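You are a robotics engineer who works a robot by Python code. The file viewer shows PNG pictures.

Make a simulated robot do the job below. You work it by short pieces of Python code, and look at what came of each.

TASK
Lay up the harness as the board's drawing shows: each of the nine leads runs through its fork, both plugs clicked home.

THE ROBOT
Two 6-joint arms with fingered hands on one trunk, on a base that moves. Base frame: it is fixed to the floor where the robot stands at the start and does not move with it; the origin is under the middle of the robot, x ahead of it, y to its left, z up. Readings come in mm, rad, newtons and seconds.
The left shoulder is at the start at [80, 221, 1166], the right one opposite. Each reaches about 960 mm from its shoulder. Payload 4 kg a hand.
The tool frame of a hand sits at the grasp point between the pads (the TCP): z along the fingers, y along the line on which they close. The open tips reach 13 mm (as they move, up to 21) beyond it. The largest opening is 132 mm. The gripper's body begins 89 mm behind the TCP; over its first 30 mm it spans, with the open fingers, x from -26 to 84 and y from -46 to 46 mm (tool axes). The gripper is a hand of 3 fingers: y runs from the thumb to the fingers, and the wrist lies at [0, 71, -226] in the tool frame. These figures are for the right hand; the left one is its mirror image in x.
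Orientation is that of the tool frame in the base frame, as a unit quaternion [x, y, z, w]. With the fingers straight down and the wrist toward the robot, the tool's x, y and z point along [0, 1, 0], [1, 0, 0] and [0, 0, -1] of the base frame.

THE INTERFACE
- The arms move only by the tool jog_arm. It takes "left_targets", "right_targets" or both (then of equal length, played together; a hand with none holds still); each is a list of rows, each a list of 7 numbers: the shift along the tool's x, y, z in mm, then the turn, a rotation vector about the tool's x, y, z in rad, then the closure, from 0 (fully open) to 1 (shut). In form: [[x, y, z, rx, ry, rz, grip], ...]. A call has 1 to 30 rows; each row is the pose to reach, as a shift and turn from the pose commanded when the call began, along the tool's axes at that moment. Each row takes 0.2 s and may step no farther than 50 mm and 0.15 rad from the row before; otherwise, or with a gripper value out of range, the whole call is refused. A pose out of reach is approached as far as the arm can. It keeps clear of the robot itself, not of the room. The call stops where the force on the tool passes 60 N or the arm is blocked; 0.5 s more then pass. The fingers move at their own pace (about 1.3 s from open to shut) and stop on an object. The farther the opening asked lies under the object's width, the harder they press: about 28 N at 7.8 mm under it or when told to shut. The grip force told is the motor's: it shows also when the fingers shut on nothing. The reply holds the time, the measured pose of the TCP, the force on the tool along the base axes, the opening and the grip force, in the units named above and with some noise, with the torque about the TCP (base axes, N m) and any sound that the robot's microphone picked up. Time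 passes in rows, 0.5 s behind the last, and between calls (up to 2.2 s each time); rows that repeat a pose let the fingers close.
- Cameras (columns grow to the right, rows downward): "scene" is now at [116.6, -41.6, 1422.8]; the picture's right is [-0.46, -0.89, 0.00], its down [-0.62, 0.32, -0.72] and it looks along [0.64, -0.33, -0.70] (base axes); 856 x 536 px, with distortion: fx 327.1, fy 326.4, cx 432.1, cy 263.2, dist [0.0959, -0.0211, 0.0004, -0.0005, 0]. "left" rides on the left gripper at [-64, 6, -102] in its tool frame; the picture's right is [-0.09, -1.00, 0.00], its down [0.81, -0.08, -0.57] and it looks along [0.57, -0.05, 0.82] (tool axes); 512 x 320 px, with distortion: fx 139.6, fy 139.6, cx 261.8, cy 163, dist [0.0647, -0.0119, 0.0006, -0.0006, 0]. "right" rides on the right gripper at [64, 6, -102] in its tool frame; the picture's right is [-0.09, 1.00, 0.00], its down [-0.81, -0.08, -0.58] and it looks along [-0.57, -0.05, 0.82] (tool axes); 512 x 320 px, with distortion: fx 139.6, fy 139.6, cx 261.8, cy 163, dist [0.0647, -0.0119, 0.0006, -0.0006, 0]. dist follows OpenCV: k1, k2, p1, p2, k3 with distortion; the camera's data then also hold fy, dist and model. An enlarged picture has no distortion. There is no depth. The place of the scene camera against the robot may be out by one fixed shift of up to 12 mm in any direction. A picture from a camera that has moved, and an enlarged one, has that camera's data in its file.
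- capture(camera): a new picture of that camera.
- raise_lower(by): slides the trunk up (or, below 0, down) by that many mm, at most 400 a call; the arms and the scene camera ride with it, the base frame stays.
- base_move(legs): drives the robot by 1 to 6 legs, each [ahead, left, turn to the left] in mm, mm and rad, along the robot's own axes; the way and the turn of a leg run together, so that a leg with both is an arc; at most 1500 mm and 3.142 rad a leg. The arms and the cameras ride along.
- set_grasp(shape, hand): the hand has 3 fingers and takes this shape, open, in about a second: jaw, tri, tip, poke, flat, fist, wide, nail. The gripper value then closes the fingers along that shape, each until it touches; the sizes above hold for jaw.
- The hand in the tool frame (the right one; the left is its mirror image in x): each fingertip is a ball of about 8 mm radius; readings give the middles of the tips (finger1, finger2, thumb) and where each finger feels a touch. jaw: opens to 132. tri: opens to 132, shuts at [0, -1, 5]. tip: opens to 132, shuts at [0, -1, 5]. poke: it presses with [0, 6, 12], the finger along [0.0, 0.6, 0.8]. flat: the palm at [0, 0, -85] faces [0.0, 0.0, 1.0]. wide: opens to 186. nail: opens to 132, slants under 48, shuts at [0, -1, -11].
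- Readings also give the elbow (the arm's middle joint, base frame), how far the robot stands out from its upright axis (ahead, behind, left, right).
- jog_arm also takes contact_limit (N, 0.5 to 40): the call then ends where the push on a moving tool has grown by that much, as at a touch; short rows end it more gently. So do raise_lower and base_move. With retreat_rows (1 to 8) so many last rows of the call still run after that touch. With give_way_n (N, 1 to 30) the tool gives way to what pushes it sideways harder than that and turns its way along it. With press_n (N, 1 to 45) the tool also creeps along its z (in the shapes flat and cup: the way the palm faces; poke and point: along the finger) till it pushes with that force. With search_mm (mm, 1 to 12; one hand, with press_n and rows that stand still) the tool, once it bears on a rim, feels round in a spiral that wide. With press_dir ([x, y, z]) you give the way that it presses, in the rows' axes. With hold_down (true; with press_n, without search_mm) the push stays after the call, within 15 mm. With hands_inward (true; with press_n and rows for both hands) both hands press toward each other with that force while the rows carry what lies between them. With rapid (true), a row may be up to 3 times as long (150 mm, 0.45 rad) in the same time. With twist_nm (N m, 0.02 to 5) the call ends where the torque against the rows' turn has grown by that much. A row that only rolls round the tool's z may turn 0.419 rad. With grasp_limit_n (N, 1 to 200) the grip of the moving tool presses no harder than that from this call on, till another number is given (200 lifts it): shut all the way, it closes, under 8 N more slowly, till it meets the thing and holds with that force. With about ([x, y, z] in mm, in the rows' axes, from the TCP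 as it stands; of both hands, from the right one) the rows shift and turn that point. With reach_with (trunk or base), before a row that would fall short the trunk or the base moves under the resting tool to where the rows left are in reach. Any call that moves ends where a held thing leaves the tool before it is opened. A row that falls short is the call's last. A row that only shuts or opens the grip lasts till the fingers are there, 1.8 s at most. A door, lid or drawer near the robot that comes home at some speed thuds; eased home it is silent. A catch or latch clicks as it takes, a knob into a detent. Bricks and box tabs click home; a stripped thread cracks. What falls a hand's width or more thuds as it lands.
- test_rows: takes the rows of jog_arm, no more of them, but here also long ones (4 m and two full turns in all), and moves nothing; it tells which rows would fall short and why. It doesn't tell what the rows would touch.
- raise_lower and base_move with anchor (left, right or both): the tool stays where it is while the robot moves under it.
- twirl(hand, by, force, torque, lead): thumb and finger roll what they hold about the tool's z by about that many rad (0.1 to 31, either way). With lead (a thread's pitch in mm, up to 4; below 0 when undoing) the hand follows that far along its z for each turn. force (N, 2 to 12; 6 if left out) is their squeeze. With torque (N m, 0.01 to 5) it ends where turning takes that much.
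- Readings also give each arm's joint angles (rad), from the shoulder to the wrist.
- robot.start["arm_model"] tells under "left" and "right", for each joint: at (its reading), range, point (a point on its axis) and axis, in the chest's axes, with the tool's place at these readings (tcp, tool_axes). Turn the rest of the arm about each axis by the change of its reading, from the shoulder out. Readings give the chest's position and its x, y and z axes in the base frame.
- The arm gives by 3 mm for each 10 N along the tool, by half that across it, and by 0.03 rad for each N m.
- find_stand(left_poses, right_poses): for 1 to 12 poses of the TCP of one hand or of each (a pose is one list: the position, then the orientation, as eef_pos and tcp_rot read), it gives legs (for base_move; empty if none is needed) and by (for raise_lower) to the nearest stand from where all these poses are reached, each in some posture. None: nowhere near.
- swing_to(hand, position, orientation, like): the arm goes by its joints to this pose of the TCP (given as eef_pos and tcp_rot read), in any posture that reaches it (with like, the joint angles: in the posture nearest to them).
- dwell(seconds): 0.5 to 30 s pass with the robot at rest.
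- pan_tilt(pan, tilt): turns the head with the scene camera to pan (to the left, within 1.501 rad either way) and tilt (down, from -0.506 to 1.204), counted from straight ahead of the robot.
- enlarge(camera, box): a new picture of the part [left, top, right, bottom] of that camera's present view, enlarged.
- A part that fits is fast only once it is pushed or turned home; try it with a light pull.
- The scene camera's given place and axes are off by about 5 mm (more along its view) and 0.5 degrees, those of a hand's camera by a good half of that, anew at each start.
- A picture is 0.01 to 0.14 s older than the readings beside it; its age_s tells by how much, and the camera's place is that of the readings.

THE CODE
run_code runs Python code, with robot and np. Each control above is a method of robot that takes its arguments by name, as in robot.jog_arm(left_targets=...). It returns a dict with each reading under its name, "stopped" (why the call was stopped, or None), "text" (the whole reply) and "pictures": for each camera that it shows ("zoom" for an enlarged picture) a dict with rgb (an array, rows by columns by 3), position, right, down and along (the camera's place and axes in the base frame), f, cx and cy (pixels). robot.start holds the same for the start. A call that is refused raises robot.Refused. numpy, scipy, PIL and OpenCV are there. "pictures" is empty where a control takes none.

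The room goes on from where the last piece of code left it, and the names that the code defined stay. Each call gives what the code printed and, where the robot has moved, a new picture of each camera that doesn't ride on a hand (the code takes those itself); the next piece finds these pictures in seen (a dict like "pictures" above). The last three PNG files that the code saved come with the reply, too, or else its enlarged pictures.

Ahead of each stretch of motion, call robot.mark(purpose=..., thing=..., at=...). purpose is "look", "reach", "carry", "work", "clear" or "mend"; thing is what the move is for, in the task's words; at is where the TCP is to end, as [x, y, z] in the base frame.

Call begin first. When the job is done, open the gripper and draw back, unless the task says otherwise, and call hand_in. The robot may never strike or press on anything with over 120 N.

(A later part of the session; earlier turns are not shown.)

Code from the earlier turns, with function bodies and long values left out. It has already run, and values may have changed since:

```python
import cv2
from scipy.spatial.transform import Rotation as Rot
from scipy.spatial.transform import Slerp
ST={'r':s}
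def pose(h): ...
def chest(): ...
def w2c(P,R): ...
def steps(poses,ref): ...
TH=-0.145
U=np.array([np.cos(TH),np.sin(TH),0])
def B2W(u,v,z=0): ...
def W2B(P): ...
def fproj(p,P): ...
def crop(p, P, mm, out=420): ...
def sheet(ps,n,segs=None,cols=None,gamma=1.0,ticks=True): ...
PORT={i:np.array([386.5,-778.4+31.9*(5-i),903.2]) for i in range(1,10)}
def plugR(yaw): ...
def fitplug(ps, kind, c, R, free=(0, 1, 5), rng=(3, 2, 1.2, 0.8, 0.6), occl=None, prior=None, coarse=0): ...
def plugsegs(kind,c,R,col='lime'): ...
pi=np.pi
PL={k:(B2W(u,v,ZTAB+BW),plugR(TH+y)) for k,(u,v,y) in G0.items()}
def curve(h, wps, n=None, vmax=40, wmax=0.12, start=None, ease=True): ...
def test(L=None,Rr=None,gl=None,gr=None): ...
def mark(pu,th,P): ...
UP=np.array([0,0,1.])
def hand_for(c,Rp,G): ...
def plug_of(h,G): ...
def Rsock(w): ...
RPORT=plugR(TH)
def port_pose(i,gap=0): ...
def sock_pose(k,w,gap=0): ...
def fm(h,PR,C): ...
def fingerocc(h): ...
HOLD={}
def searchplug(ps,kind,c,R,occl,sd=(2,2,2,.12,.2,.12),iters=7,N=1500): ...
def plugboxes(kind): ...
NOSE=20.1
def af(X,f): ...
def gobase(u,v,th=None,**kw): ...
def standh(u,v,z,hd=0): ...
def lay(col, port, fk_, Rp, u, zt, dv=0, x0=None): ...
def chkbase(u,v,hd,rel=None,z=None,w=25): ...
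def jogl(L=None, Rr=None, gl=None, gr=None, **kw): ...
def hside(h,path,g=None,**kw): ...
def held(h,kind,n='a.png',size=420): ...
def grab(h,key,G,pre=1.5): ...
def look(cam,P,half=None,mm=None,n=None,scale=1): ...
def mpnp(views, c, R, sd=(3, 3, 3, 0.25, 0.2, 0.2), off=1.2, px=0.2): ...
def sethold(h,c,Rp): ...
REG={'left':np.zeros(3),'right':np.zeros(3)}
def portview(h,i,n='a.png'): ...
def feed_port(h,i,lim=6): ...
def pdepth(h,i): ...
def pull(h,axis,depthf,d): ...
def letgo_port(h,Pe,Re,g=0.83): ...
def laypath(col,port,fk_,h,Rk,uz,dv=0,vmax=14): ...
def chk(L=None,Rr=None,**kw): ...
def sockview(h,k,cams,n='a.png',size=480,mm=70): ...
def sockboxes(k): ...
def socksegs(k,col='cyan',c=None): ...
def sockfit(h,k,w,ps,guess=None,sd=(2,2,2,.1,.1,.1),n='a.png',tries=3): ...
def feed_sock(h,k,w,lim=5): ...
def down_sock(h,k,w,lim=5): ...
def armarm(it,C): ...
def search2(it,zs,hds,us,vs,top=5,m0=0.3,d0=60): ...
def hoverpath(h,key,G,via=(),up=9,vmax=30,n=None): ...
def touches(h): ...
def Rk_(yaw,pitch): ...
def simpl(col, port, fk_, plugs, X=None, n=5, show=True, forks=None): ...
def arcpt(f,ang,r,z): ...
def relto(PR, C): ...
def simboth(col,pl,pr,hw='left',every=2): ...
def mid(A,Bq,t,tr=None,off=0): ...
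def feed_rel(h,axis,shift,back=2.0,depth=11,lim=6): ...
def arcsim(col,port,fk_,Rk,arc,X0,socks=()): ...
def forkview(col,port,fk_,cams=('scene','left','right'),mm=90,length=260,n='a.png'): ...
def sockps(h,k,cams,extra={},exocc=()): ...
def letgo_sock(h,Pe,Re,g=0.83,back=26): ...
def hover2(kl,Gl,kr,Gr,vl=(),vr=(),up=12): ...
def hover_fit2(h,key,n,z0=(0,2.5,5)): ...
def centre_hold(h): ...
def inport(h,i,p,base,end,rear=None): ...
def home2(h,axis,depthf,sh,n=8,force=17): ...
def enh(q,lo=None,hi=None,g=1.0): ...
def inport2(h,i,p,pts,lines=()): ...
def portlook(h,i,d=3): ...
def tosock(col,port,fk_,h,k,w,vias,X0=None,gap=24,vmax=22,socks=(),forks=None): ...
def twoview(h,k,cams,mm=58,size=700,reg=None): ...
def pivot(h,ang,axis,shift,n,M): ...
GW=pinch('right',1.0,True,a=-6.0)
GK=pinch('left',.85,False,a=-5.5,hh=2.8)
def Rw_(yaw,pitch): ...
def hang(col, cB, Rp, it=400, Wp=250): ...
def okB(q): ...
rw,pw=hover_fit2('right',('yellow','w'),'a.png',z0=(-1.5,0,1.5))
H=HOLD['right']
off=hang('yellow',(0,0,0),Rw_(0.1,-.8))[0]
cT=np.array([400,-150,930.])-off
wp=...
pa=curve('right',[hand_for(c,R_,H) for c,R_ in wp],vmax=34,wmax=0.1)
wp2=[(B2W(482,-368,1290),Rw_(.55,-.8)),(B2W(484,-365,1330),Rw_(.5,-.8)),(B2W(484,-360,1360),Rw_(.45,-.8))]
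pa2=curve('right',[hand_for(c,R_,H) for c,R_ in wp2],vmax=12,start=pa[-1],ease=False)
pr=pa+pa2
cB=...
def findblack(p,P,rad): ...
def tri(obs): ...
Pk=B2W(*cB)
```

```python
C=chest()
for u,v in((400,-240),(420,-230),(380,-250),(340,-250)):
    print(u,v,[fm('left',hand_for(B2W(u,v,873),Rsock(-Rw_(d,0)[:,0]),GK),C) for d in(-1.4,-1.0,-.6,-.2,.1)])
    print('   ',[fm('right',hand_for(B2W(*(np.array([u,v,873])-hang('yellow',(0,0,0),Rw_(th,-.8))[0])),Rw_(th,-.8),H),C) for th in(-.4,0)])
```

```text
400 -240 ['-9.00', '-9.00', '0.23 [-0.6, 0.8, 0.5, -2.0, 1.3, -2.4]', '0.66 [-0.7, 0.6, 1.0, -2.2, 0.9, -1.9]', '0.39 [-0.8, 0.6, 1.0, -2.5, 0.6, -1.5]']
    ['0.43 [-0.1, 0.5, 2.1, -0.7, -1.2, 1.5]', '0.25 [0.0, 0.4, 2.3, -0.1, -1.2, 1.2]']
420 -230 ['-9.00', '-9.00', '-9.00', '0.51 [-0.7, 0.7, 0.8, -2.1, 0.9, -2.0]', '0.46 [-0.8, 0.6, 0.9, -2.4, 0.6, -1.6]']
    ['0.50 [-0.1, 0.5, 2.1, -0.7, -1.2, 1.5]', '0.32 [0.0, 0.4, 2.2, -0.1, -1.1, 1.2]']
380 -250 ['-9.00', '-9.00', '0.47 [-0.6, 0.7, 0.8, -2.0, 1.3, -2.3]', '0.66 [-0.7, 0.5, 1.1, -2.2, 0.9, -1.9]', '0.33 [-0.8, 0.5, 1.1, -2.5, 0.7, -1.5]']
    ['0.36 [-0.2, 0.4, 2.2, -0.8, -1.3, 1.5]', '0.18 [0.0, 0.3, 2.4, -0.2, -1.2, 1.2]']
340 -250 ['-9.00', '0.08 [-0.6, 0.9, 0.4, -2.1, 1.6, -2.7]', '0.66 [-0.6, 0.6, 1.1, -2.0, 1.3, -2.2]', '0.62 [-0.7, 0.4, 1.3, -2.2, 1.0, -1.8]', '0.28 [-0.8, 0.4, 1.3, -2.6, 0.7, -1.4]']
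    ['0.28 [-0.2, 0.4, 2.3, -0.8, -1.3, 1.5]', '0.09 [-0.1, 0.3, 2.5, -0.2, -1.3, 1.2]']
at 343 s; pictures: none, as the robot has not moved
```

```python
th=-0.3;RT=Rw_(th,-.8);off=hang('yellow',(0,0,0),RT)[0];cS=np.array([375,-250,853+NOSE])
A_=pose('right');Bq=hand_for(B2W(*(cS+[0,0,9]-off)),RT,H)
N=13;s_=np.linspace(0,1,N+1)[1:];s_=s_-np.sin(2*pi*s_)/(2*pi)*0.6
pr=[mid(A_,Bq,t,t,UP*(A_[0][2]-Bq[0][2])*(t-t**3)) for t in s_]
Pt,Rt=hand_for(B2W(*cS),Rsock(-Rw_(th,0)[:,0]),GK);Ppre=Pt-Rt[:,2]*95
pl=curve('left',[(Ppre,Rt)],n=N)
print(steps(pl,pose('left')),steps(pr,pose('right')))
if chk(pl,pr) and test(pl,pr):
    mark('reach','yellow lead black plug',Pt)
    r=jogl(pl,pr,0.82,None)
    Pk=B2W(*cS)+UP*9
    ps=[look(cm,Pk,mm=260) for cm in('scene','left')]
    sheet([crop(p,Pk,150,500) for p in ps],'a.png',plugsegs('k',Pk,Rsock(-Rw_(th,0)[:,0])))
```

```text
(np.float64(30.141459760403304), 0.05017355779920157) (np.float64(15.329057334437481), 0.09218118922455953)
left 13 rows; joint margin 0.38@0 jump 0.07 clear tips 64@12 fingers 87 body 122 cam 173 arm 157 q_end [-0.66  0.38  0.    1.54 -2.25  1.22 -1.72]
right 13 rows; joint margin 0.12@5 jump 0.21 clear tips 451@12 fingers 434 body 392 cam 462 arm 91 q_end [-0.13  0.4   0.    2.27 -0.62 -1.26  1.38]
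arm-arm 77@12
right plug clearance min 456@12 end 456
test: every row is in reach
t 349.4 stopped  ['right_touch: [-, [-9.3, 8.5, 4.0], [-2.2, -4.6, 3.0]]']
  left [ 301.5 -239.9  948.8] F(uvz) [-0.5  0.3  0. ] w 25.1 g 0.0 miss [-1.4  0.4 -0.1] 0.004
  right [ 405.  -251.3 1335.6] F(uvz) [-0.3 -0.5 -0.3] w 8.8 g 22.0 miss [-1.7  2.3  0.1] 0.006
at 350 s; pictures: scene, a.png
```

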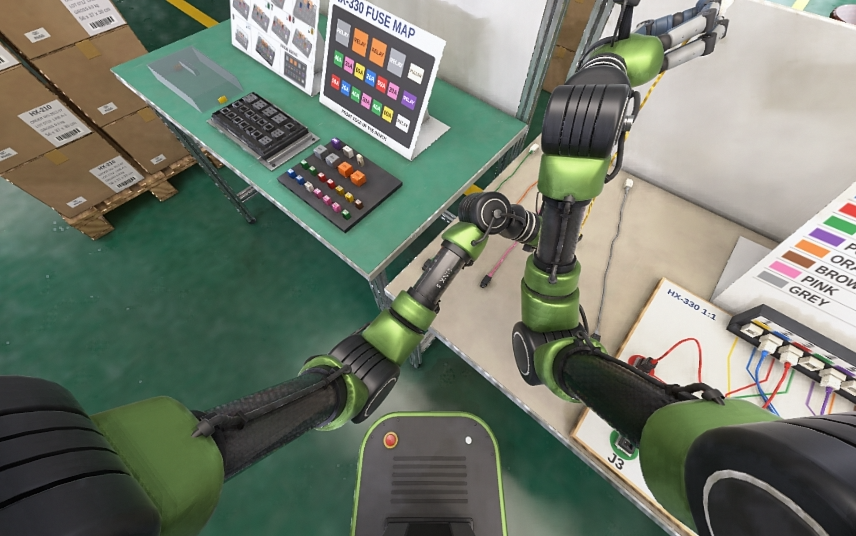

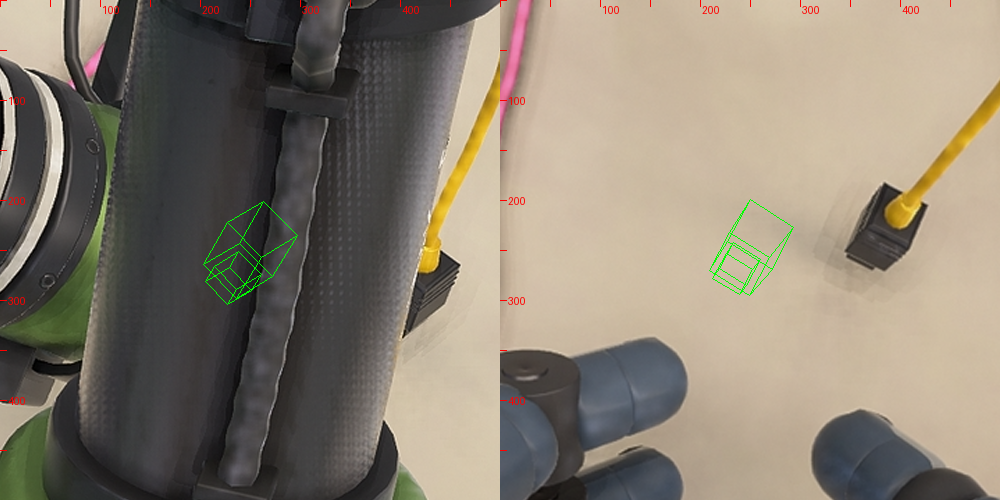

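```python
P,R=pose('right')
r=hside('right',[(P-UP*d,R) for d in(3,5.5,7.5,9,10,11)])
Pk=B2W(*cS)
ps=[look('left',Pk,mm=260) for i in range(4)]
sheet([crop(p,Pk,150,350) for p in ps],'a.png',plugsegs('k',Pk,Rsock(-Rw_(th,0)[:,0])))
```

```text
t 353.3 stopped  ['right_touch: [-, [-8.8, 8.2, 3.8], [-1.9, -6.5, 2.3]]']
  right [ 405.7 -252.8 1324.5] F(uvz) [-0.  -0.4  0.1] w 7.8 g 22.3 miss [ 0.7 -1.4 -0.1] 0.0
at 353 s; pictures: scene, a.png
```

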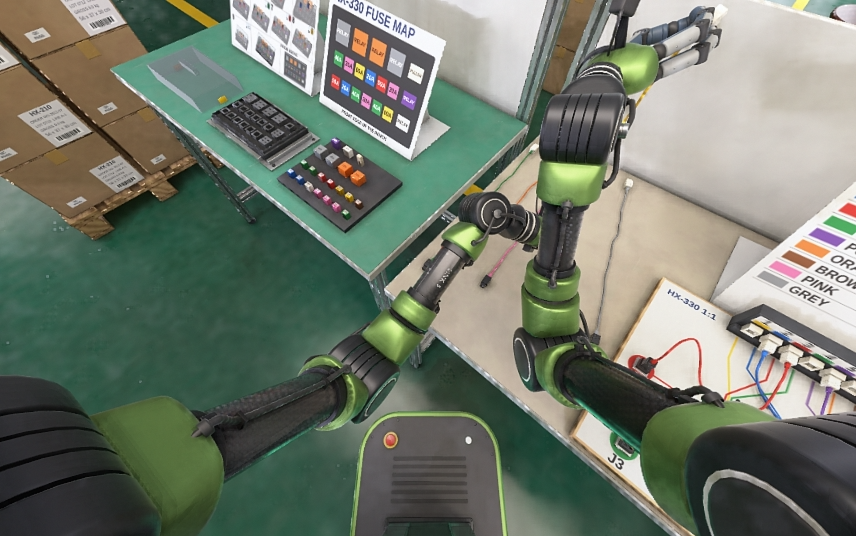

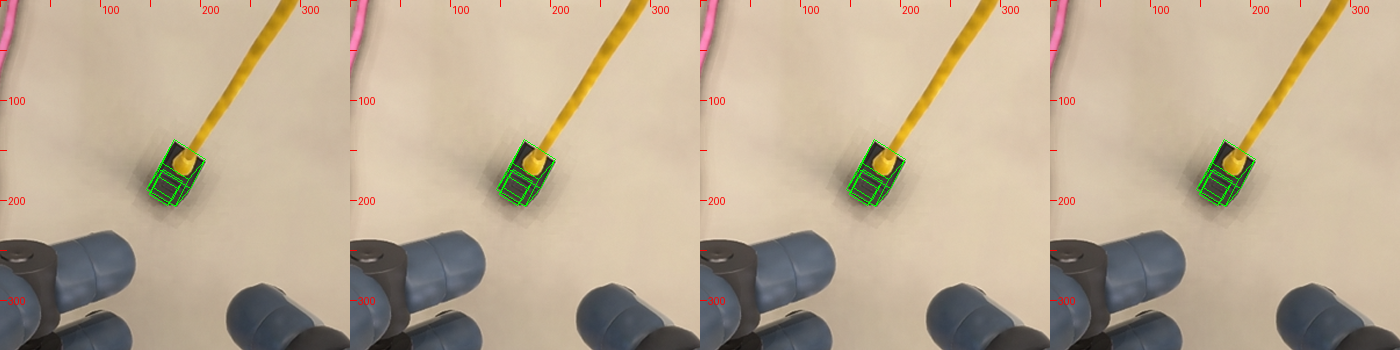

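```python
def fitstand(h,kind,c,Rp,n='a.png',ps=None):
    # plug standing on its nose on the table: fit place, yaw and tilt with the nose height fixed
    ps=ps or [look(h,c,mm=80)];oc=fingerocc(h)
    c1,R1,sc_=max([searchplug(ps,kind,c,Rp,oc,(0.15,2,2,.15,.06,.06)) for i in range(3)],key=lambda a:a[2])
    c2,R2,e=fitplug(ps,kind,c1,R1,free=(1,2,3,4,5),rng=(0.7,0.5),occl=oc)
    print(W2B(c2).round(1),'moved',(Rp.T@(c2-c)).round(1),Rot.from_matrix(Rp.T@R2).as_rotvec().round(3).tolist(),'score %.2f %.2f'%(sc_,e))
    sheet([crop(p,c2,55,480) for p in ps],n,plugsegs(kind,c2,R2),gamma=0.6 if kind=='k' else 1.2);return c2,R2
c2,R2=fitstand('left','k',B2W(*cS),Rsock(-Rw_(th,0)[:,0]),'b.png')
Pt,Rt=hand_for(c2,R2,GK)
pl=curve('left',[(Pt-Rt[:,2]*40,Rt),(Pt-Rt[:,2]*14,Rt)],vmax=20)
if chk(pl,None):
    r=hside('left',pl,0.82)
    c2,R2=fitstand('left','k',c2,R2)
```

```text
[ 374.7 -250.   873.3] moved [-0.2  0.1  0.3] [-0.01, 0.052, 0.001] score 0.87 0.11
left 5 rows; joint margin 0.63@0 jump 0.09 clear tips 2@4 fingers 24 body 57 cam 109 arm 120 q_end [-0.68  0.49  0.    1.17 -2.12  1.01 -1.98]
arm-arm 84@0
t 354.9 stopped  []
  left [ 356.1 -248.1  886.3] F(uvz) [ 0.9 -0.2  0.1] w 25.1 g 0.1 miss [ 1.2  1.1 -1.2] 0.005
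[ 373.2 -248.1  873.2] moved [-0.  -1.4  2. ] [0.044, 0.016, 0.063] score 0.75 0.07
at 355 s; pictures: scene, b.png, a.png
```

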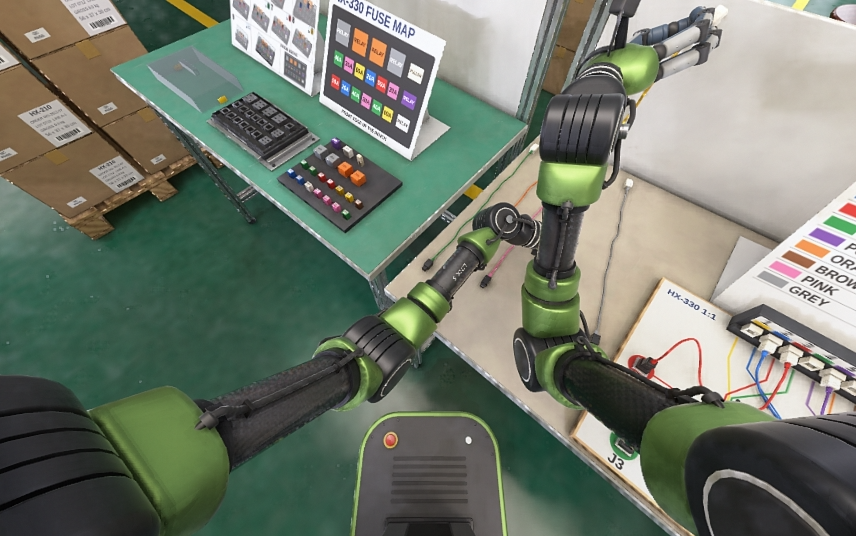

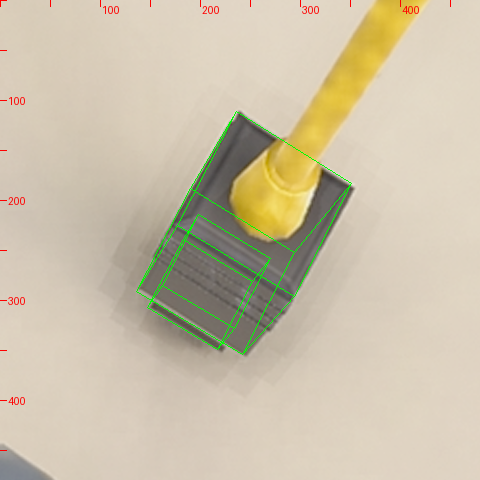

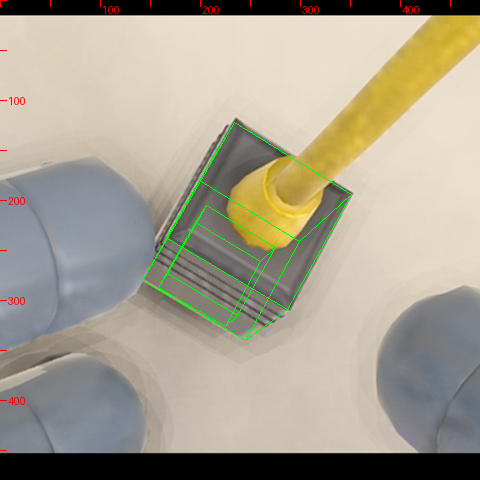

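```python
R2=Slerp([0,1],Rot.from_matrix([Rsock(-Rw_(th,0)[:,0]),R2]))(0.5).as_matrix()
Pt,Rt=hand_for(c2,R2,GK)
path=[(Pt-Rt[:,2]*7,Rt),(Pt-Rt[:,2]*2,Rt)]+[(Pt,Rt)]*5
r=hside('left',path,[0.82,0.84,0.86,0.86,0.92,1,1],grasp_limit_n=22)
sethold('left',c2,R2);centre_hold('left')
c,Rp=plug_of('left',HOLD['left']);p=look('left',c,mm=80)
c1,R1,sc_=max([searchplug([p],'k',c,Rp,fingerocc('left'),(.5,1.5,1.5,.1,.1,.1)) for i in range(3)],key=lambda a:a[2]);print(Rp.T@(c1-c),Rot.from_matrix(Rp.T@R1).as_rotvec().round(2),sc_)
sheet([crop(p,c,55,480)],'a.png',plugsegs('k',c1,R1),gamma=0.6)
held('right','w','b.png');
```

```text
t 357.3 stopped  ['left_mean force: [0.04, -0.09, -0.05]', 'left_touch: [[-9.6, 10.9, 4.0], -, [-1.6, -3.8, 2.4]]']
  left [ 364.2 -247.7  878.3] F(uvz) [0.2 0.3 0. ] w 10.5 g 21.3 miss [1.1 0.8 0.6] 0.005
tips [[-6.2, -16.7, 2.6], [2.1, 8.0, 16.4], [-6.2, 9.6, 4.5]]
left contacts [[-6.1, -11.6, 3.5], [-5.4, 5.2, 4.4]]
tips [[-6.2, -14.5, 2.6], [2.1, 10.3, 16.4], [-6.2, 11.9, 4.5]]
[-0.13 -0.98 -0.26] [ 0.11 -0.1  -0.04] 0.3681046466870495
at 357 s; pictures: scene, a.png, b.png
```

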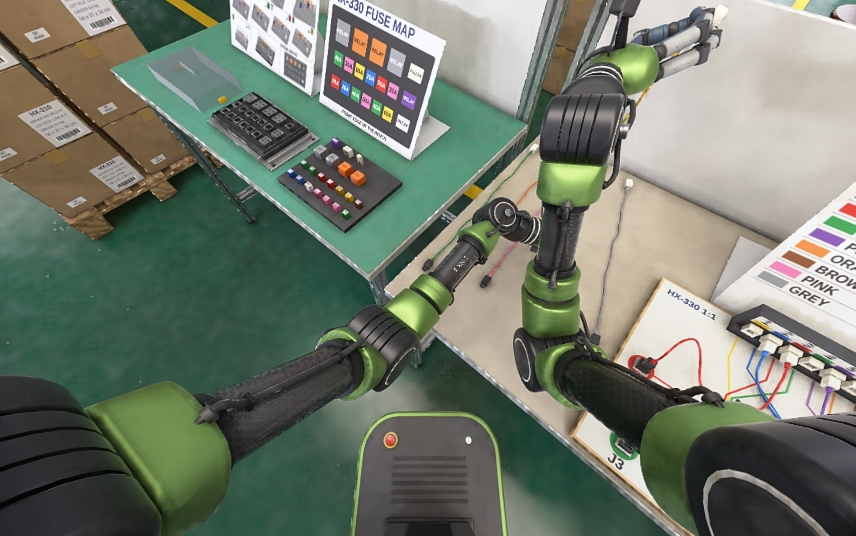

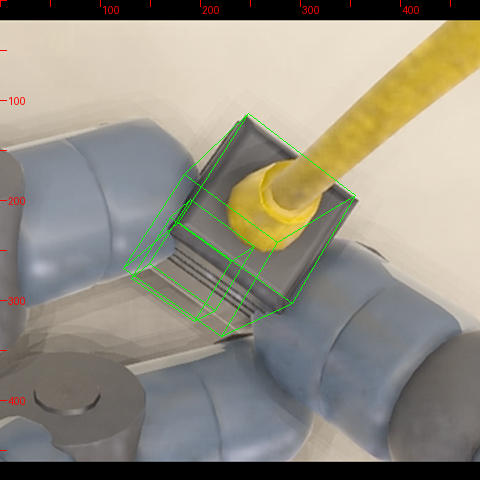

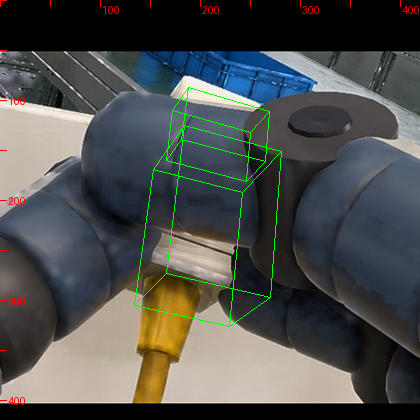

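```python
Rk=Rk_(-0.15,1.0);HL,HR=HOLD['left'],HOLD['right']
pts=[(W2B(lay('yellow',1,'A',Rk,u,zt)[0]),Rk) for u,zt in((30,940),(20,895))]+[(np.array([10,-590,985.]),Rk)]
print([p_[0].round().tolist() for p_ in pts])
items=[('right',hand_for(*port_pose(1,20),HR))]+[('left',hand_for(B2W(*c),R_,HL)) for c,R_ in pts]+[('left',hand_for(*sock_pose('J2',-U,15),HL)),('right',hand_for(*port_pose(1,0),HR))]
for z in(1350,1450):
    o=search2(items,(z,),(0,.2),(-400,-440,-480,-520),(-560,-620,-680,-740),top=3,d0=35)
    if o: C=standh(*o[0][1:5]);print([fm(h,PR,C) for h,PR in items])
```

```text
[[30.0, -707.0, 1093.0], [20.0, -688.0, 1037.0], [10.0, -590.0, 985.0]]
(-0.12, -480, -680, 1350, 0.2, [0.82, 0.09, 0.13, 0.19, 0.27, 0.78], -4)
(-0.28, -520, -620, 1350, 0.2, [0.79, 0.07, 0.08, 0.18, 0.16, 0.67], -10)
(-0.51, -520, -680, 1350, 0.2, [0.69, 0.14, 0.14, 0.22, 0.29, 0.55], -18)
['0.82 [-0.1, 0.5, 1.2, 0.4, -1.0, 1.1]', '0.09 [-0.7, 0.6, 2.0, -2.7, 1.9, -0.6]', '0.13 [-0.6, 0.5, 2.0, -2.7, 1.8, -0.7]', '0.19 [-0.4, 0.3, 2.1, -2.6, 1.8, -0.8]', '0.27 [-0.3, 0.1, 1.9, -2.6, 1.0, -1.3]', '0.78 [-0.1, 0.6, 1.1, 0.4, -0.9, 1.1]']
(-0.44, -400, -740, 1450, 0.2, [0.56, 0.14, 0.15, 0.29, 0.3, 0.54], -16)
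(-0.52, -400, -740, 1450, 0, [0.47, 0.13, 0.14, 0.23, 0.08, 0.42], -18)
(-0.66, -440, -740, 1450, 0.2, [0.51, 0.16, 0.17, 0.29, 0.31, 0.47], -23)
['0.56 [-0.3, 0.4, 1.1, 0.3, -0.7, 1.2]', '0.14 [-0.6, 0.2, 2.2, -2.7, 1.8, -0.7]', '0.15 [-0.6, 0.1, 2.2, -2.7, 1.7, -0.8]', '0.29 [-0.3, -0.1, 2.2, -2.6, 1.7, -1.1]', '0.30 [-0.2, -0.2, 1.9, -2.3, 0.8, -1.7]', '0.54 [-0.3, 0.4, 1.0, 0.3, -0.7, 1.2]']
at 357 s; pictures: none, as the robot has not moved
```

```python
Rk=Rk_(-0.25,1.15)
pts=[(np.array([30,-560,1080.]),Rk)]+[(W2B(lay('yellow',1,'A',Rk,u,zt)[0]),Rk) for u,zt in((25,938),(15,895))]+[(np.array([10,-590,985.]),Rk)]
print([p_[0].round().tolist() for p_ in pts])
items=[('right',hand_for(*port_pose(1,20),HR))]+[('left',hand_for(B2W(*c),R_,HL)) for c,R_ in pts]+[('left',hand_for(*sock_pose('J2',-U,15),HL)),('right',hand_for(*port_pose(1,0),HR))]
for z in(1350,):
    o=search2(items,(z,),(0,.15,.3),(-440,-480,-520,-560),(-560,-620,-680,-740),top=6,d0=35)
    if o: C=standh(*o[0][1:5]);print([fm(h,PR,C) for h,PR in items])
```

```text
[[30.0, -560.0, 1080.0], [25.0, -706.0, 1077.0], [15.0, -674.0, 1019.0], [10.0, -590.0, 985.0]]
(np.float64(0.56), -560, -680, 1350, 0.3, [0.58, 0.17, 0.19, 0.21, 0.31, 0.32, 0.41], 91)
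(np.float64(0.39), -560, -620, 1350, 0.3, [0.68, 0.23, 0.12, 0.15, 0.24, 0.21, 0.54], 80)
(np.float64(0.38), -520, -680, 1350, 0.3, [0.8, 0.12, 0.17, 0.2, 0.31, 0.29, 0.71], 95)
(np.float64(0.38), -560, -740, 1350, 0.3, [0.4, 0.12, 0.25, 0.29, 0.3, 0.42, 0.14], 98)
(np.float64(0.34), -560, -620, 1350, 0.15, [0.42, 0.18, 0.1, 0.13, 0.23, 0.18, 0.15], 76)
(np.float64(0.31), -520, -620, 1350, 0.3, [0.87, 0.17, 0.09, 0.12, 0.23, 0.17, 0.81], 89)
['0.58 [0.0, 0.7, 0.9, 0.5, -0.9, 1.0]', '0.17 [-0.4, 0.6, 1.8, -2.5, 1.8, -1.0]', '0.19 [-0.7, 0.7, 1.7, -2.7, 1.7, -0.9]', '0.21 [-0.6, 0.5, 1.8, -2.6, 1.6, -1.0]', '0.31 [-0.5, 0.4, 1.8, -2.6, 1.6, -1.1]', '0.32 [-0.4, 0.3, 1.5, -2.5, 0.9, -1.4]', '0.41 [0.0, 0.8, 0.7, 0.5, -0.8, 0.9]']
at 357 s; pictures: none, as the robot has not moved
```

```python
SP=(-545,-670,1350,0.3);CP=standh(*SP)
TR=relto(hand_for(B2W(305,-655,1055),RPORT,HR),CP);TL=relto(hand_for(B2W(35,-548,1088),Rk,HL),CP)
A_l,A_r=pose('left'),pose('right')
pl=curve('left',[mid(A_l,TL,.12,.1,UP*25),mid(A_l,TL,.6,.55,UP*5),TL],vmax=26)
pr=curve('right',[mid(A_r,TR,.1,.1,UP*25),mid(A_r,TR,.55,.5,UP*30+U*15),TR],n=len(pl))
print(W2B(TL[0]),W2B(TR[0]),steps(pr,A_r));ok=chk(pl,pr);X=simboth('yellow',pl,pr,hw='right');ok&=test(pl,pr)
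chkbase(SP[0],SP[1],SP[3],rel={'left':w2c(*TL),'right':w2c(*TR)});print(ok)
```

```text
[ 202.02  -51.36 1098.28] [ 490.03  -35.04 1065.77] (np.float64(37.65825261337429), 0.09558053131935866)
left 14 rows; joint margin 0.14@13 jump 0.11 clear tips 5@0 fingers 28 body 62 cam 113 arm 127 q_end [-0.4   0.59  0.    1.89 -2.48  1.87 -0.99]
right 14 rows; joint margin 0.29@0 jump 0.09 clear tips 177@13 fingers 191 body 215 cam 274 arm 93 q_end [-0.    0.59  0.    1.54  0.35 -1.36  1.24]
arm-arm 41@8
left plug clearance min -3@0 end 202
right plug clearance min 180@13 end 180
lead (row,tension,low z) [(0, -88, 907), (2, -157, 939), (4, -213, 972), (6, -280, 1005), (8, -255, 1002), (10, -237, 992), (12, -227, 987)]
test: every row is in reach
base way {'left': (195, 23, 0.14, [28.0, -551.0, 1097.0]), 'right': (128, 11, 0.64, [300.0, -649.0, 1065.0])}
True
at 357 s; pictures: scene
```

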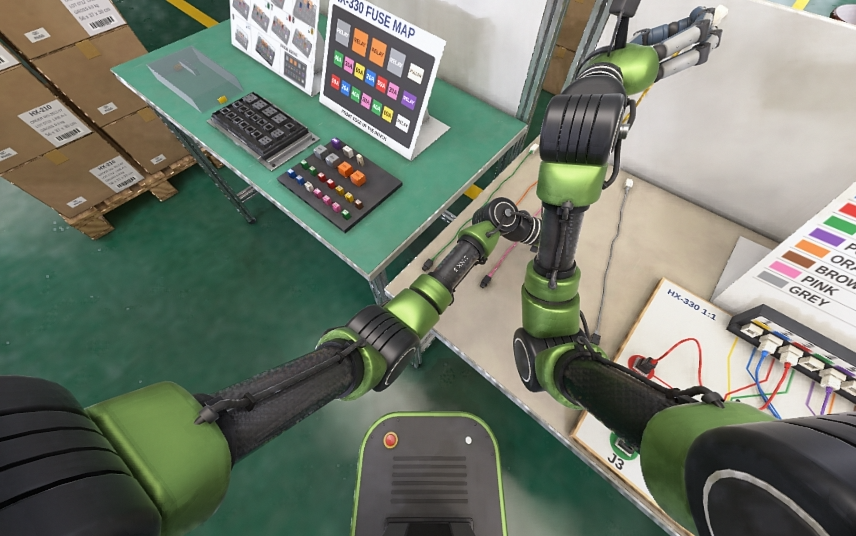

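```python
TR=relto(hand_for(B2W(315,-655,1085),RPORT,HR),CP)
pr=curve('right',[mid(A_r,TR,.1,.1,UP*25),mid(A_r,TR,.55,.5,UP*25+U*15),TR],n=len(pl))
ok=chk(pl,pr);X=simboth('yellow',pl,pr,hw='right',every=4)
if ok:
    mark('carry','yellow lead',hand_for(*port_pose(1,21),HR)[0])
    r=jogl(pl,pr)
    if not r['stopped'] and chkbase(SP[0],SP[1],SP[3]):
        r=gobase(SP[0],SP[1],TH+SP[3])
        held('left','k','a.png');held('right','w','b.png')
```

```text
left 14 rows; joint margin 0.14@13 jump 0.11 clear tips 5@0 fingers 28 body 62 cam 113 arm 127 q_end [-0.4   0.59  0.    1.89 -2.48  1.87 -0.99]
right 14 rows; joint margin 0.29@0 jump 0.09 clear tips 207@13 fingers 220 body 244 cam 304 arm 93 q_end [ 0.    0.66  0.    1.53  0.35 -1.41  1.26]
arm-arm 50@8
left plug clearance min -3@0 end 202
right plug clearance min 210@13 end 210
lead (row,tension,low z) [(0, -79, 907), (4, -210, 972), (8, -259, 1011), (12, -233, 1000)]
t 361.7 stopped  ['left_touch: [[-9.2, 10.4, 3.6], -, [-1.7, -4.6, 2.4]]', 'right_touch: [-, [-9.0, 9.2, 4.0], [-2.0, -5.8, 3.1]]']
  left [ 203.2  -53.6 1100.1] F(uvz) [-0.6 -0.8 -0.1] w 8.6 g 22.3 miss [ 1.2 -2.3  1.9] 0.002
  right [ 500.6  -30.5 1093.1] F(uvz) [-0.3  0.2  0.2] w 8.2 g 21.7 miss [ 1.2  0.6 -2.6] 0.006
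base way {'left': (198, 23, 0.14, [29.0, -555.0, 1099.0]), 'right': (144, 9, 0.61, [311.0, -650.0, 1093.0])}
t 365.1 stopped  ['left_touch: [[-8.5, 10.0, 4.7], -, [-2.5, -4.4, 3.0]]', 'right_touch: [-, [-9.3, 8.6, 4.1], [-3.0, -4.3, 2.4]]']
  left [  20.5 -556.2 1101.6] F(uvz) [ 0.5  0.3 -0.7] w 7.9 g 22.2
  right [ 303.5 -652.  1093.6] F(uvz) [-0.6 -0.1 -0.3] w 7.6 g 22.2
base [-550.28 -668.54] 0.292
at 365 s; pictures: scene, a.png, b.png
```

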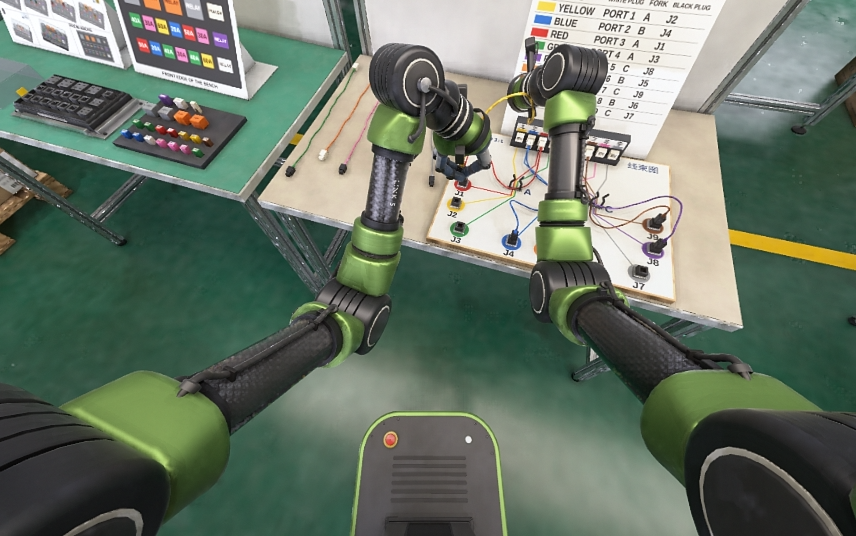

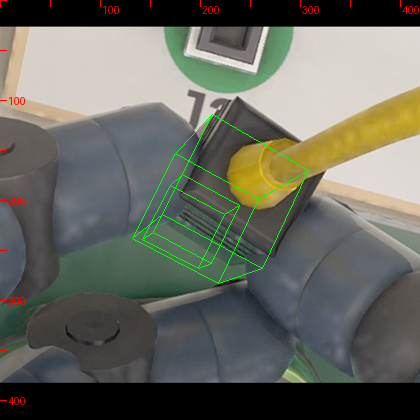

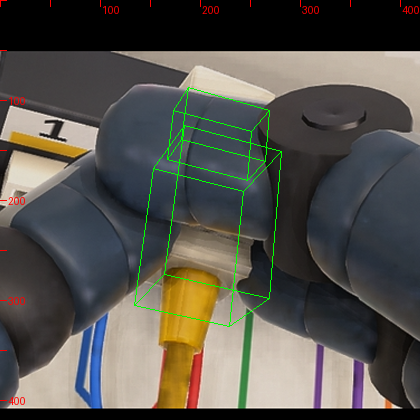

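```python
c,Rp=plug_of('right',HOLD['right']);sethold('right',c+Rp@np.array([2.8,0.8,0]),Rp)
Pw,Rw=hand_for(*port_pose(1,gap=23),HOLD['right'])
pr=curve('right',[(Pw-U*18+UP*45,Rw),(Pw,Rw)],vmax=24)
pl=curve('left',[hand_for(B2W(30,-575,1080),Rk,HOLD['left'])],n=len(pr))
ok=chk(pl,pr);X=simboth('yellow',pl,pr,hw='right',every=1);print(af(X,'A'),X[::4].round().tolist())
if ok:
    r=jogl(pl,pr)
    p=portview('right',1)
    c,Rp=plug_of('right',HOLD['right'])
    sheet([crop(look(cm,c,mm=100),c+U*5,80,600) for cm in('left','scene')],'b.png',plugsegs('w',c,Rp),gamma=1.2)
```

```text
tips [[-2.7, 12.8, 18.2], [-8.0, -12.3, 3.2], [-6.9, 14.0, 3.9]]
left 8 rows; joint margin 0.14@0 jump 0.01 clear tips 206@7 fingers 240 body 289 cam 296 arm 999 q_end [-0.45  0.58  0.    1.87 -2.52  1.82 -0.99]
right 8 rows; joint margin 0.65@0 jump 0.09 clear tips 24@7 fingers 37 body 50 cam 121 arm 152 q_end [ 0.02  0.65  0.    0.99  0.46 -0.91  1.01]
arm-arm 65@3
left plug clearance min 192@7 end 192
right plug clearance min 27@7 end 27
lead (row,tension,low z) [(0, -206, 1011), (1, -198, 996), (2, -190, 979), (3, -181, 960), (4, -172, 942), (5, -161, 926), (6, -144, 912), (7, -117, 902)]
(28.2, 913.8, 7.0) [[332.0, -651.0, 903.0], [285.0, -650.0, 902.0], [239.0, -647.0, 909.0], [199.0, -642.0, 931.0], [169.0, -636.0, 966.0], [149.0, -629.0, 1007.0], [132.0, -621.0, 1050.0], [111.0, -609.0, 1089.0], [76.0, -592.0, 1114.0], [38.0, -577.0, 1099.0]]
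t 367.5 stopped  ['left_touch: [[-8.6, 8.9, 3.6], -, [-2.2, -4.1, 2.5]]', 'right_touch: [-, [-9.2, 9.4, 3.8], [-2.0, -5.1, 2.8]]']
  left [  23.6 -578.1 1088.2] F(uvz) [ 0.1 -0.3 -0.2] w 7.9 g 21.9 miss [ 0.1  0.3 -0.1] 0.006
  right [ 344.9 -645.8  914. ] F(uvz) [ 0.1  0.4 -0.3] w 7.6 g 22.0 miss [ 0.3 -0.   1.2] 0.005
register right [-0.6 -1.3  0.1] score 0.56 230
 with depth [ 0.2 -1.7 -1. ]
expected [[404.0, 297.0], [423.0, 682.0], [408.0, 809.0]]
at 368 s; pictures: scene, a.png, b.png
```

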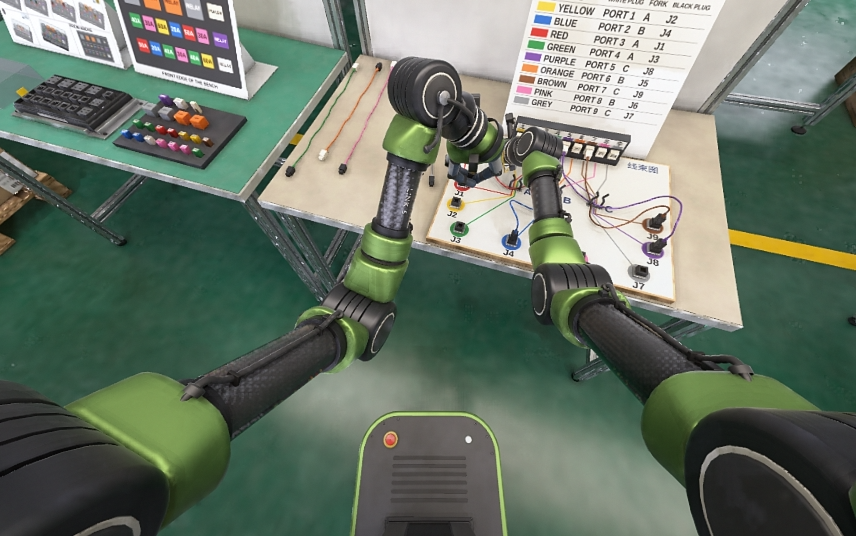

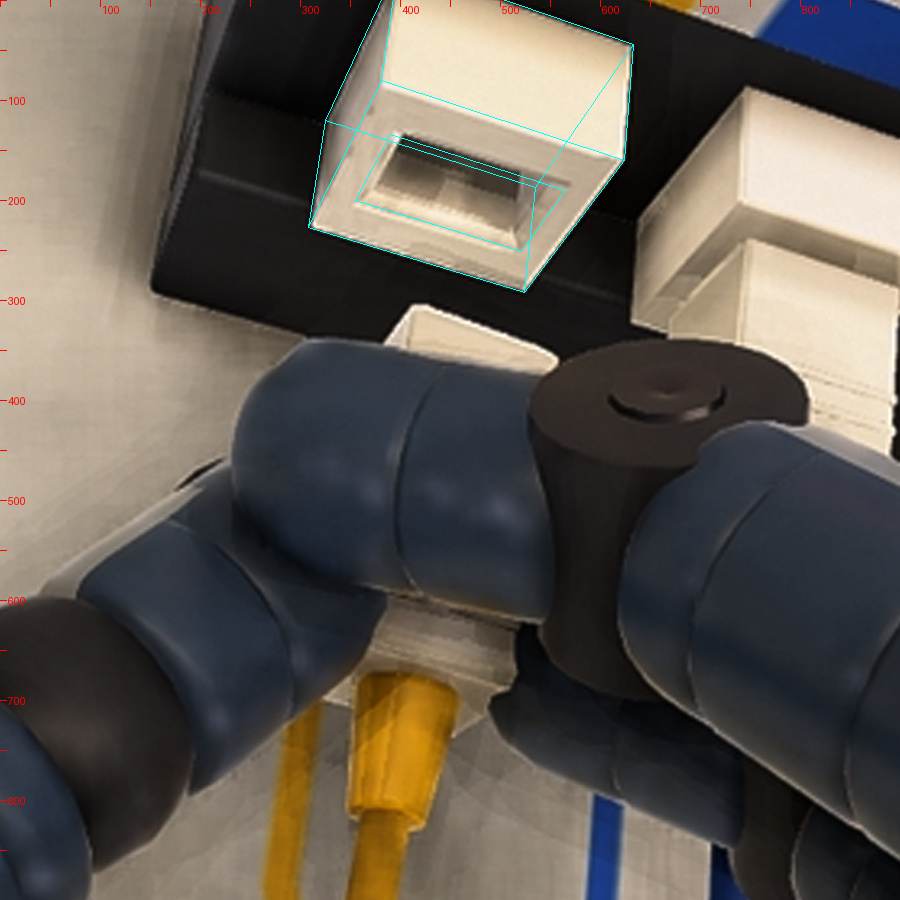

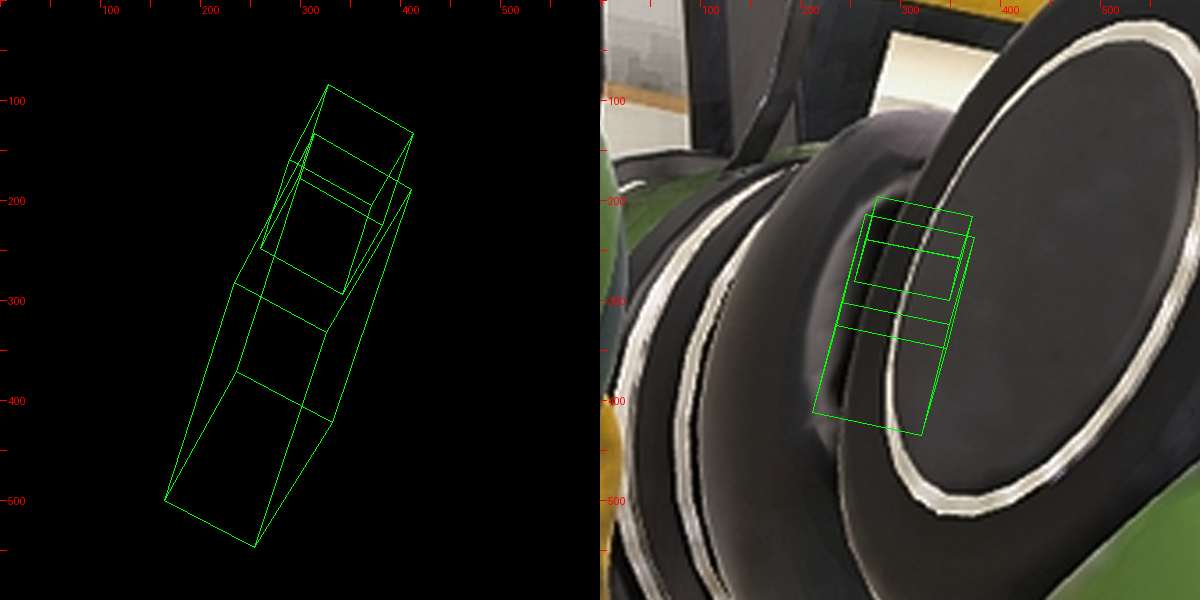

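```python
c,Rp=plug_of('right',HOLD['right'])
pts=[((19.6,6.1,3.4),(414,305)),((19.6,-6.1,3.4),(556,355)),((-11,0,0),(407,693)),((-21,0,0),(385,814))]
lines=[((20.1,-6,3.2),(20.1,6,3.2),[(430,306),(545,347)]),((-11,-7,7),(-11,7,7),[(375,645),(505,678)])]
c1,R1=mpnp([(p,pts,lines)],c,Rp,sd=(2,2,1.5,.08,.08,.1))
sheet([enh(p,g=1.1)],'b.png',plugsegs('w',c1,R1))
sethold('right',c1,R1);touches('right');print(plugboxes('w'),plugboxes('k'))
```

```text
pnp d [-0.8  0.3 -0.3] [-0.01, -0.004, -0.062] off [] sd [0.47 0.29 0.9  0.03 0.02 0.01] res [ 0.1  0.1 -0.1 -0.1  0.1 -0.2 -0.   0.2  0.1 -0.1 -0.2  0.2]
tips [[-2.6, 12.2, 18.7], [-6.3, -13.1, 3.4], [-6.9, 13.3, 4.4]]
right contacts on plug [[-6.7, -8.3, 4.6], [-7.0, 7.9, 5.1]]
[[(-11, 11), (-7.3, 7.3), (-7.3, 7.3)], [(11, 19.5), (-6.4, 6.4), (-3.5, 3.5)]] [[(-11, 11), (-7.3, 7.3), (-7.3, 7.3)], [(11, 19.5), (-5, 5), (-5, 5)]]
at 368 s; pictures: b.png
```

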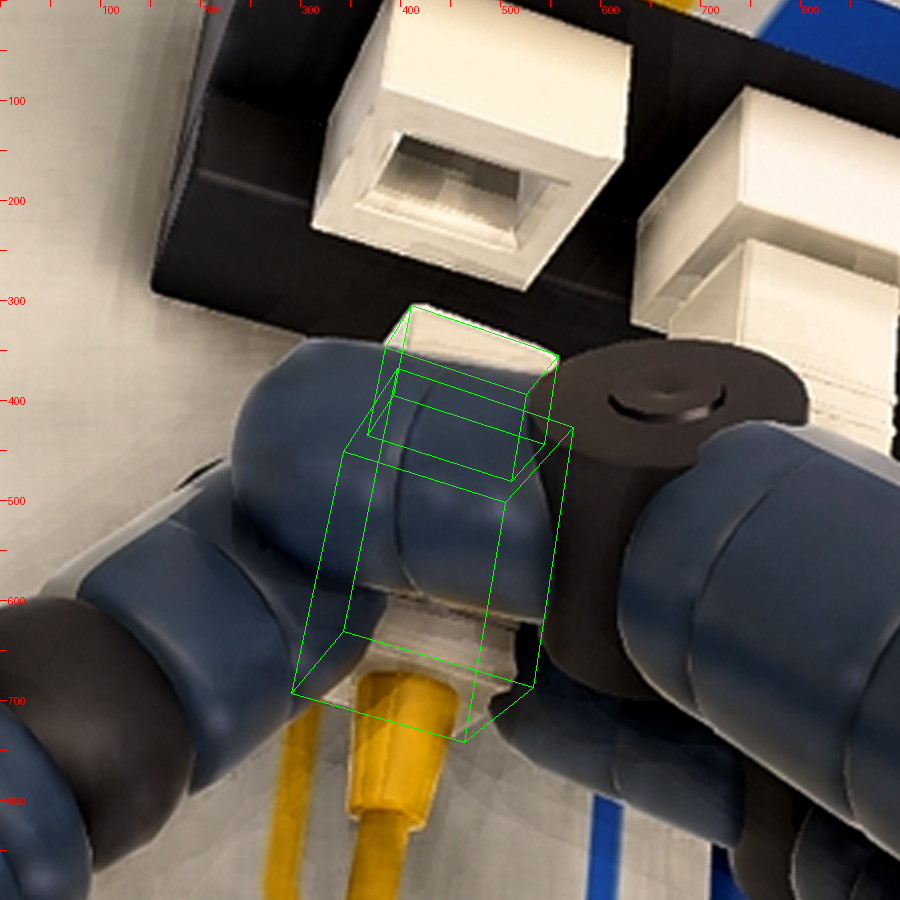

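```python
mark('work','yellow lead white plug into port 1',hand_for(*port_pose(1),HOLD['right'])[0])
r=feed_port('right',1)
c,Rp=plug_of('right',HOLD['right']);print(W2B(c+Rp[:,0]*NOSE+REG['right'])-PORT[1], r['left_grip_width'])
p=portlook('right',1,3.3)
```

```text
t 370.9 stopped stopped in row 13 (right hand): the force on the tool changed by as much as ['right_touch: [-, [-9.3, 9.6, 4.4], [-2.0, -5.4, 2.3]]']
  right [ 361.  -645.4  912.4] F(uvz) [-2.2 -0.5  0. ] w 7.6 g 22.3 miss [-8.9 -0.6 -1.8] 0.006
depth 2.1
[ 2.08 -0.69 -1.87] 7.8
register right [ 0.5 -0.8  0.4] score 0.53 137
 with depth [ 0.3 -0.7  0.1]
at 371 s; pictures: scene, a.png
```

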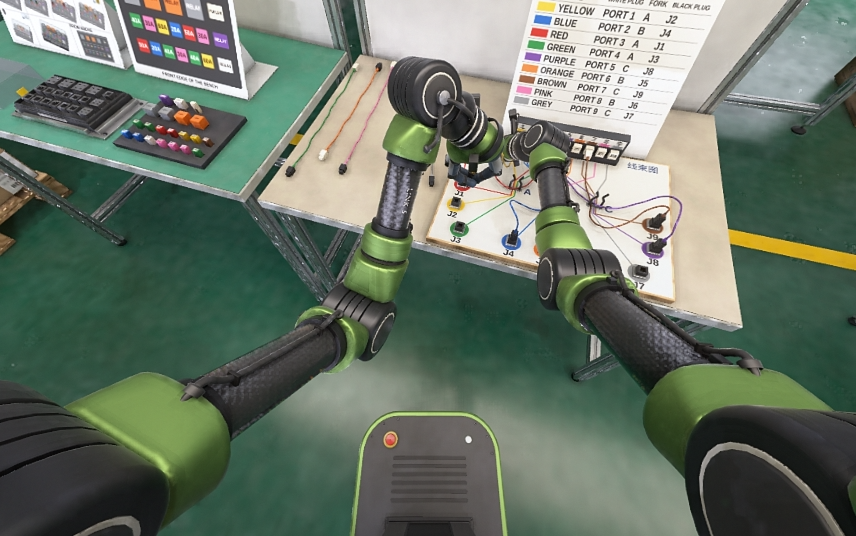

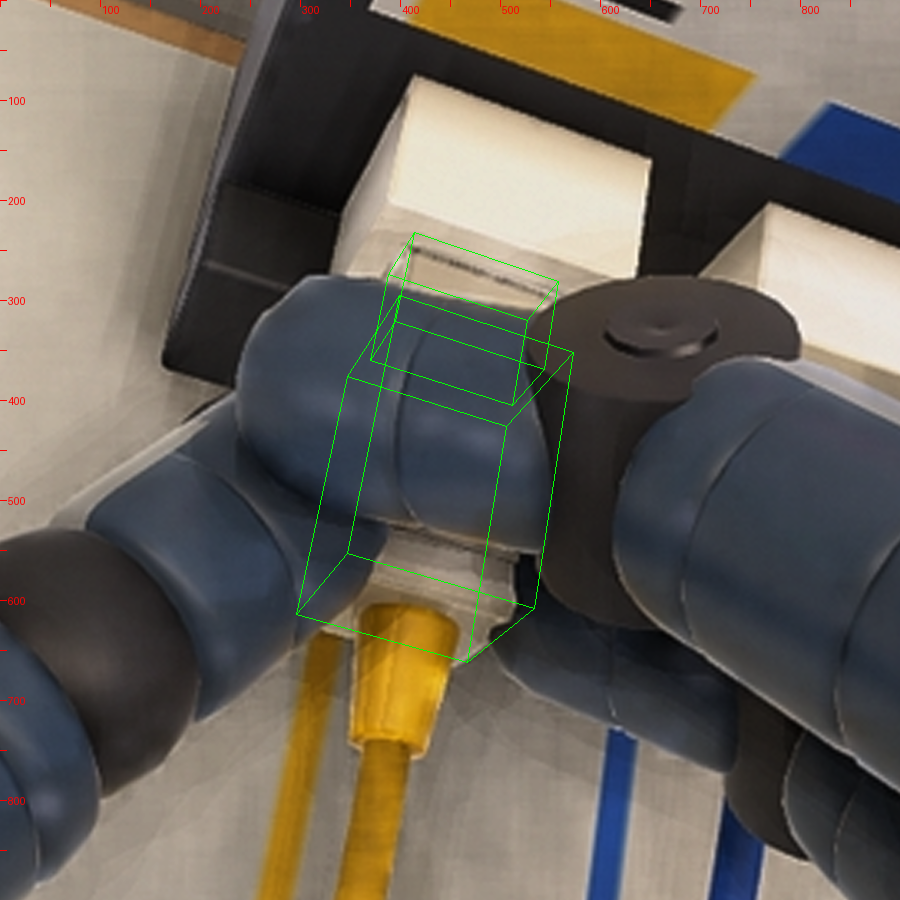

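```python
ok=home2('right',U,lambda:round(pdepth('right',1),1),UP*0.9,n=9);print(ok,ST['r']['left_grip_width'])
p=portlook('right',1,9.1)
```

```text
t 373.5 stopped  ['right_mean force: [-11.92, 1.06, 1.29]', 'right_touch: [-, [-9.8, 9.1, 3.8], [-1.9, -5.7, 2.8]]', 'heard: snap']
  right [ 369.  -643.7  914.7] F(uvz) [-10.1  -0.2   1.8] w 7.6 g 21.7 miss [7.9 1.8 1.4] 0.005
depth 10.0
t 374.6 stopped  ['right_mean force: [7.84, -0.22, -2.16]', 'right_touch: [-, [-9.8, 8.5, 4.3], [-2.5, -4.9, 2.6]]']
  right [ 367.  -646.1  914. ] F(uvz) [ 9.3  1.5 -3.1] w 6.6 g 21.8 miss [ 6.7 -2.4 -0.7] 0.007
pull 7.8 N depth 8.1
True 7.8
register right [-0.2 -1.5  0.3] score 0.62 56
 with depth [ 1.2 -1.6 -0.8]
at 375 s; pictures: scene, a.png
```

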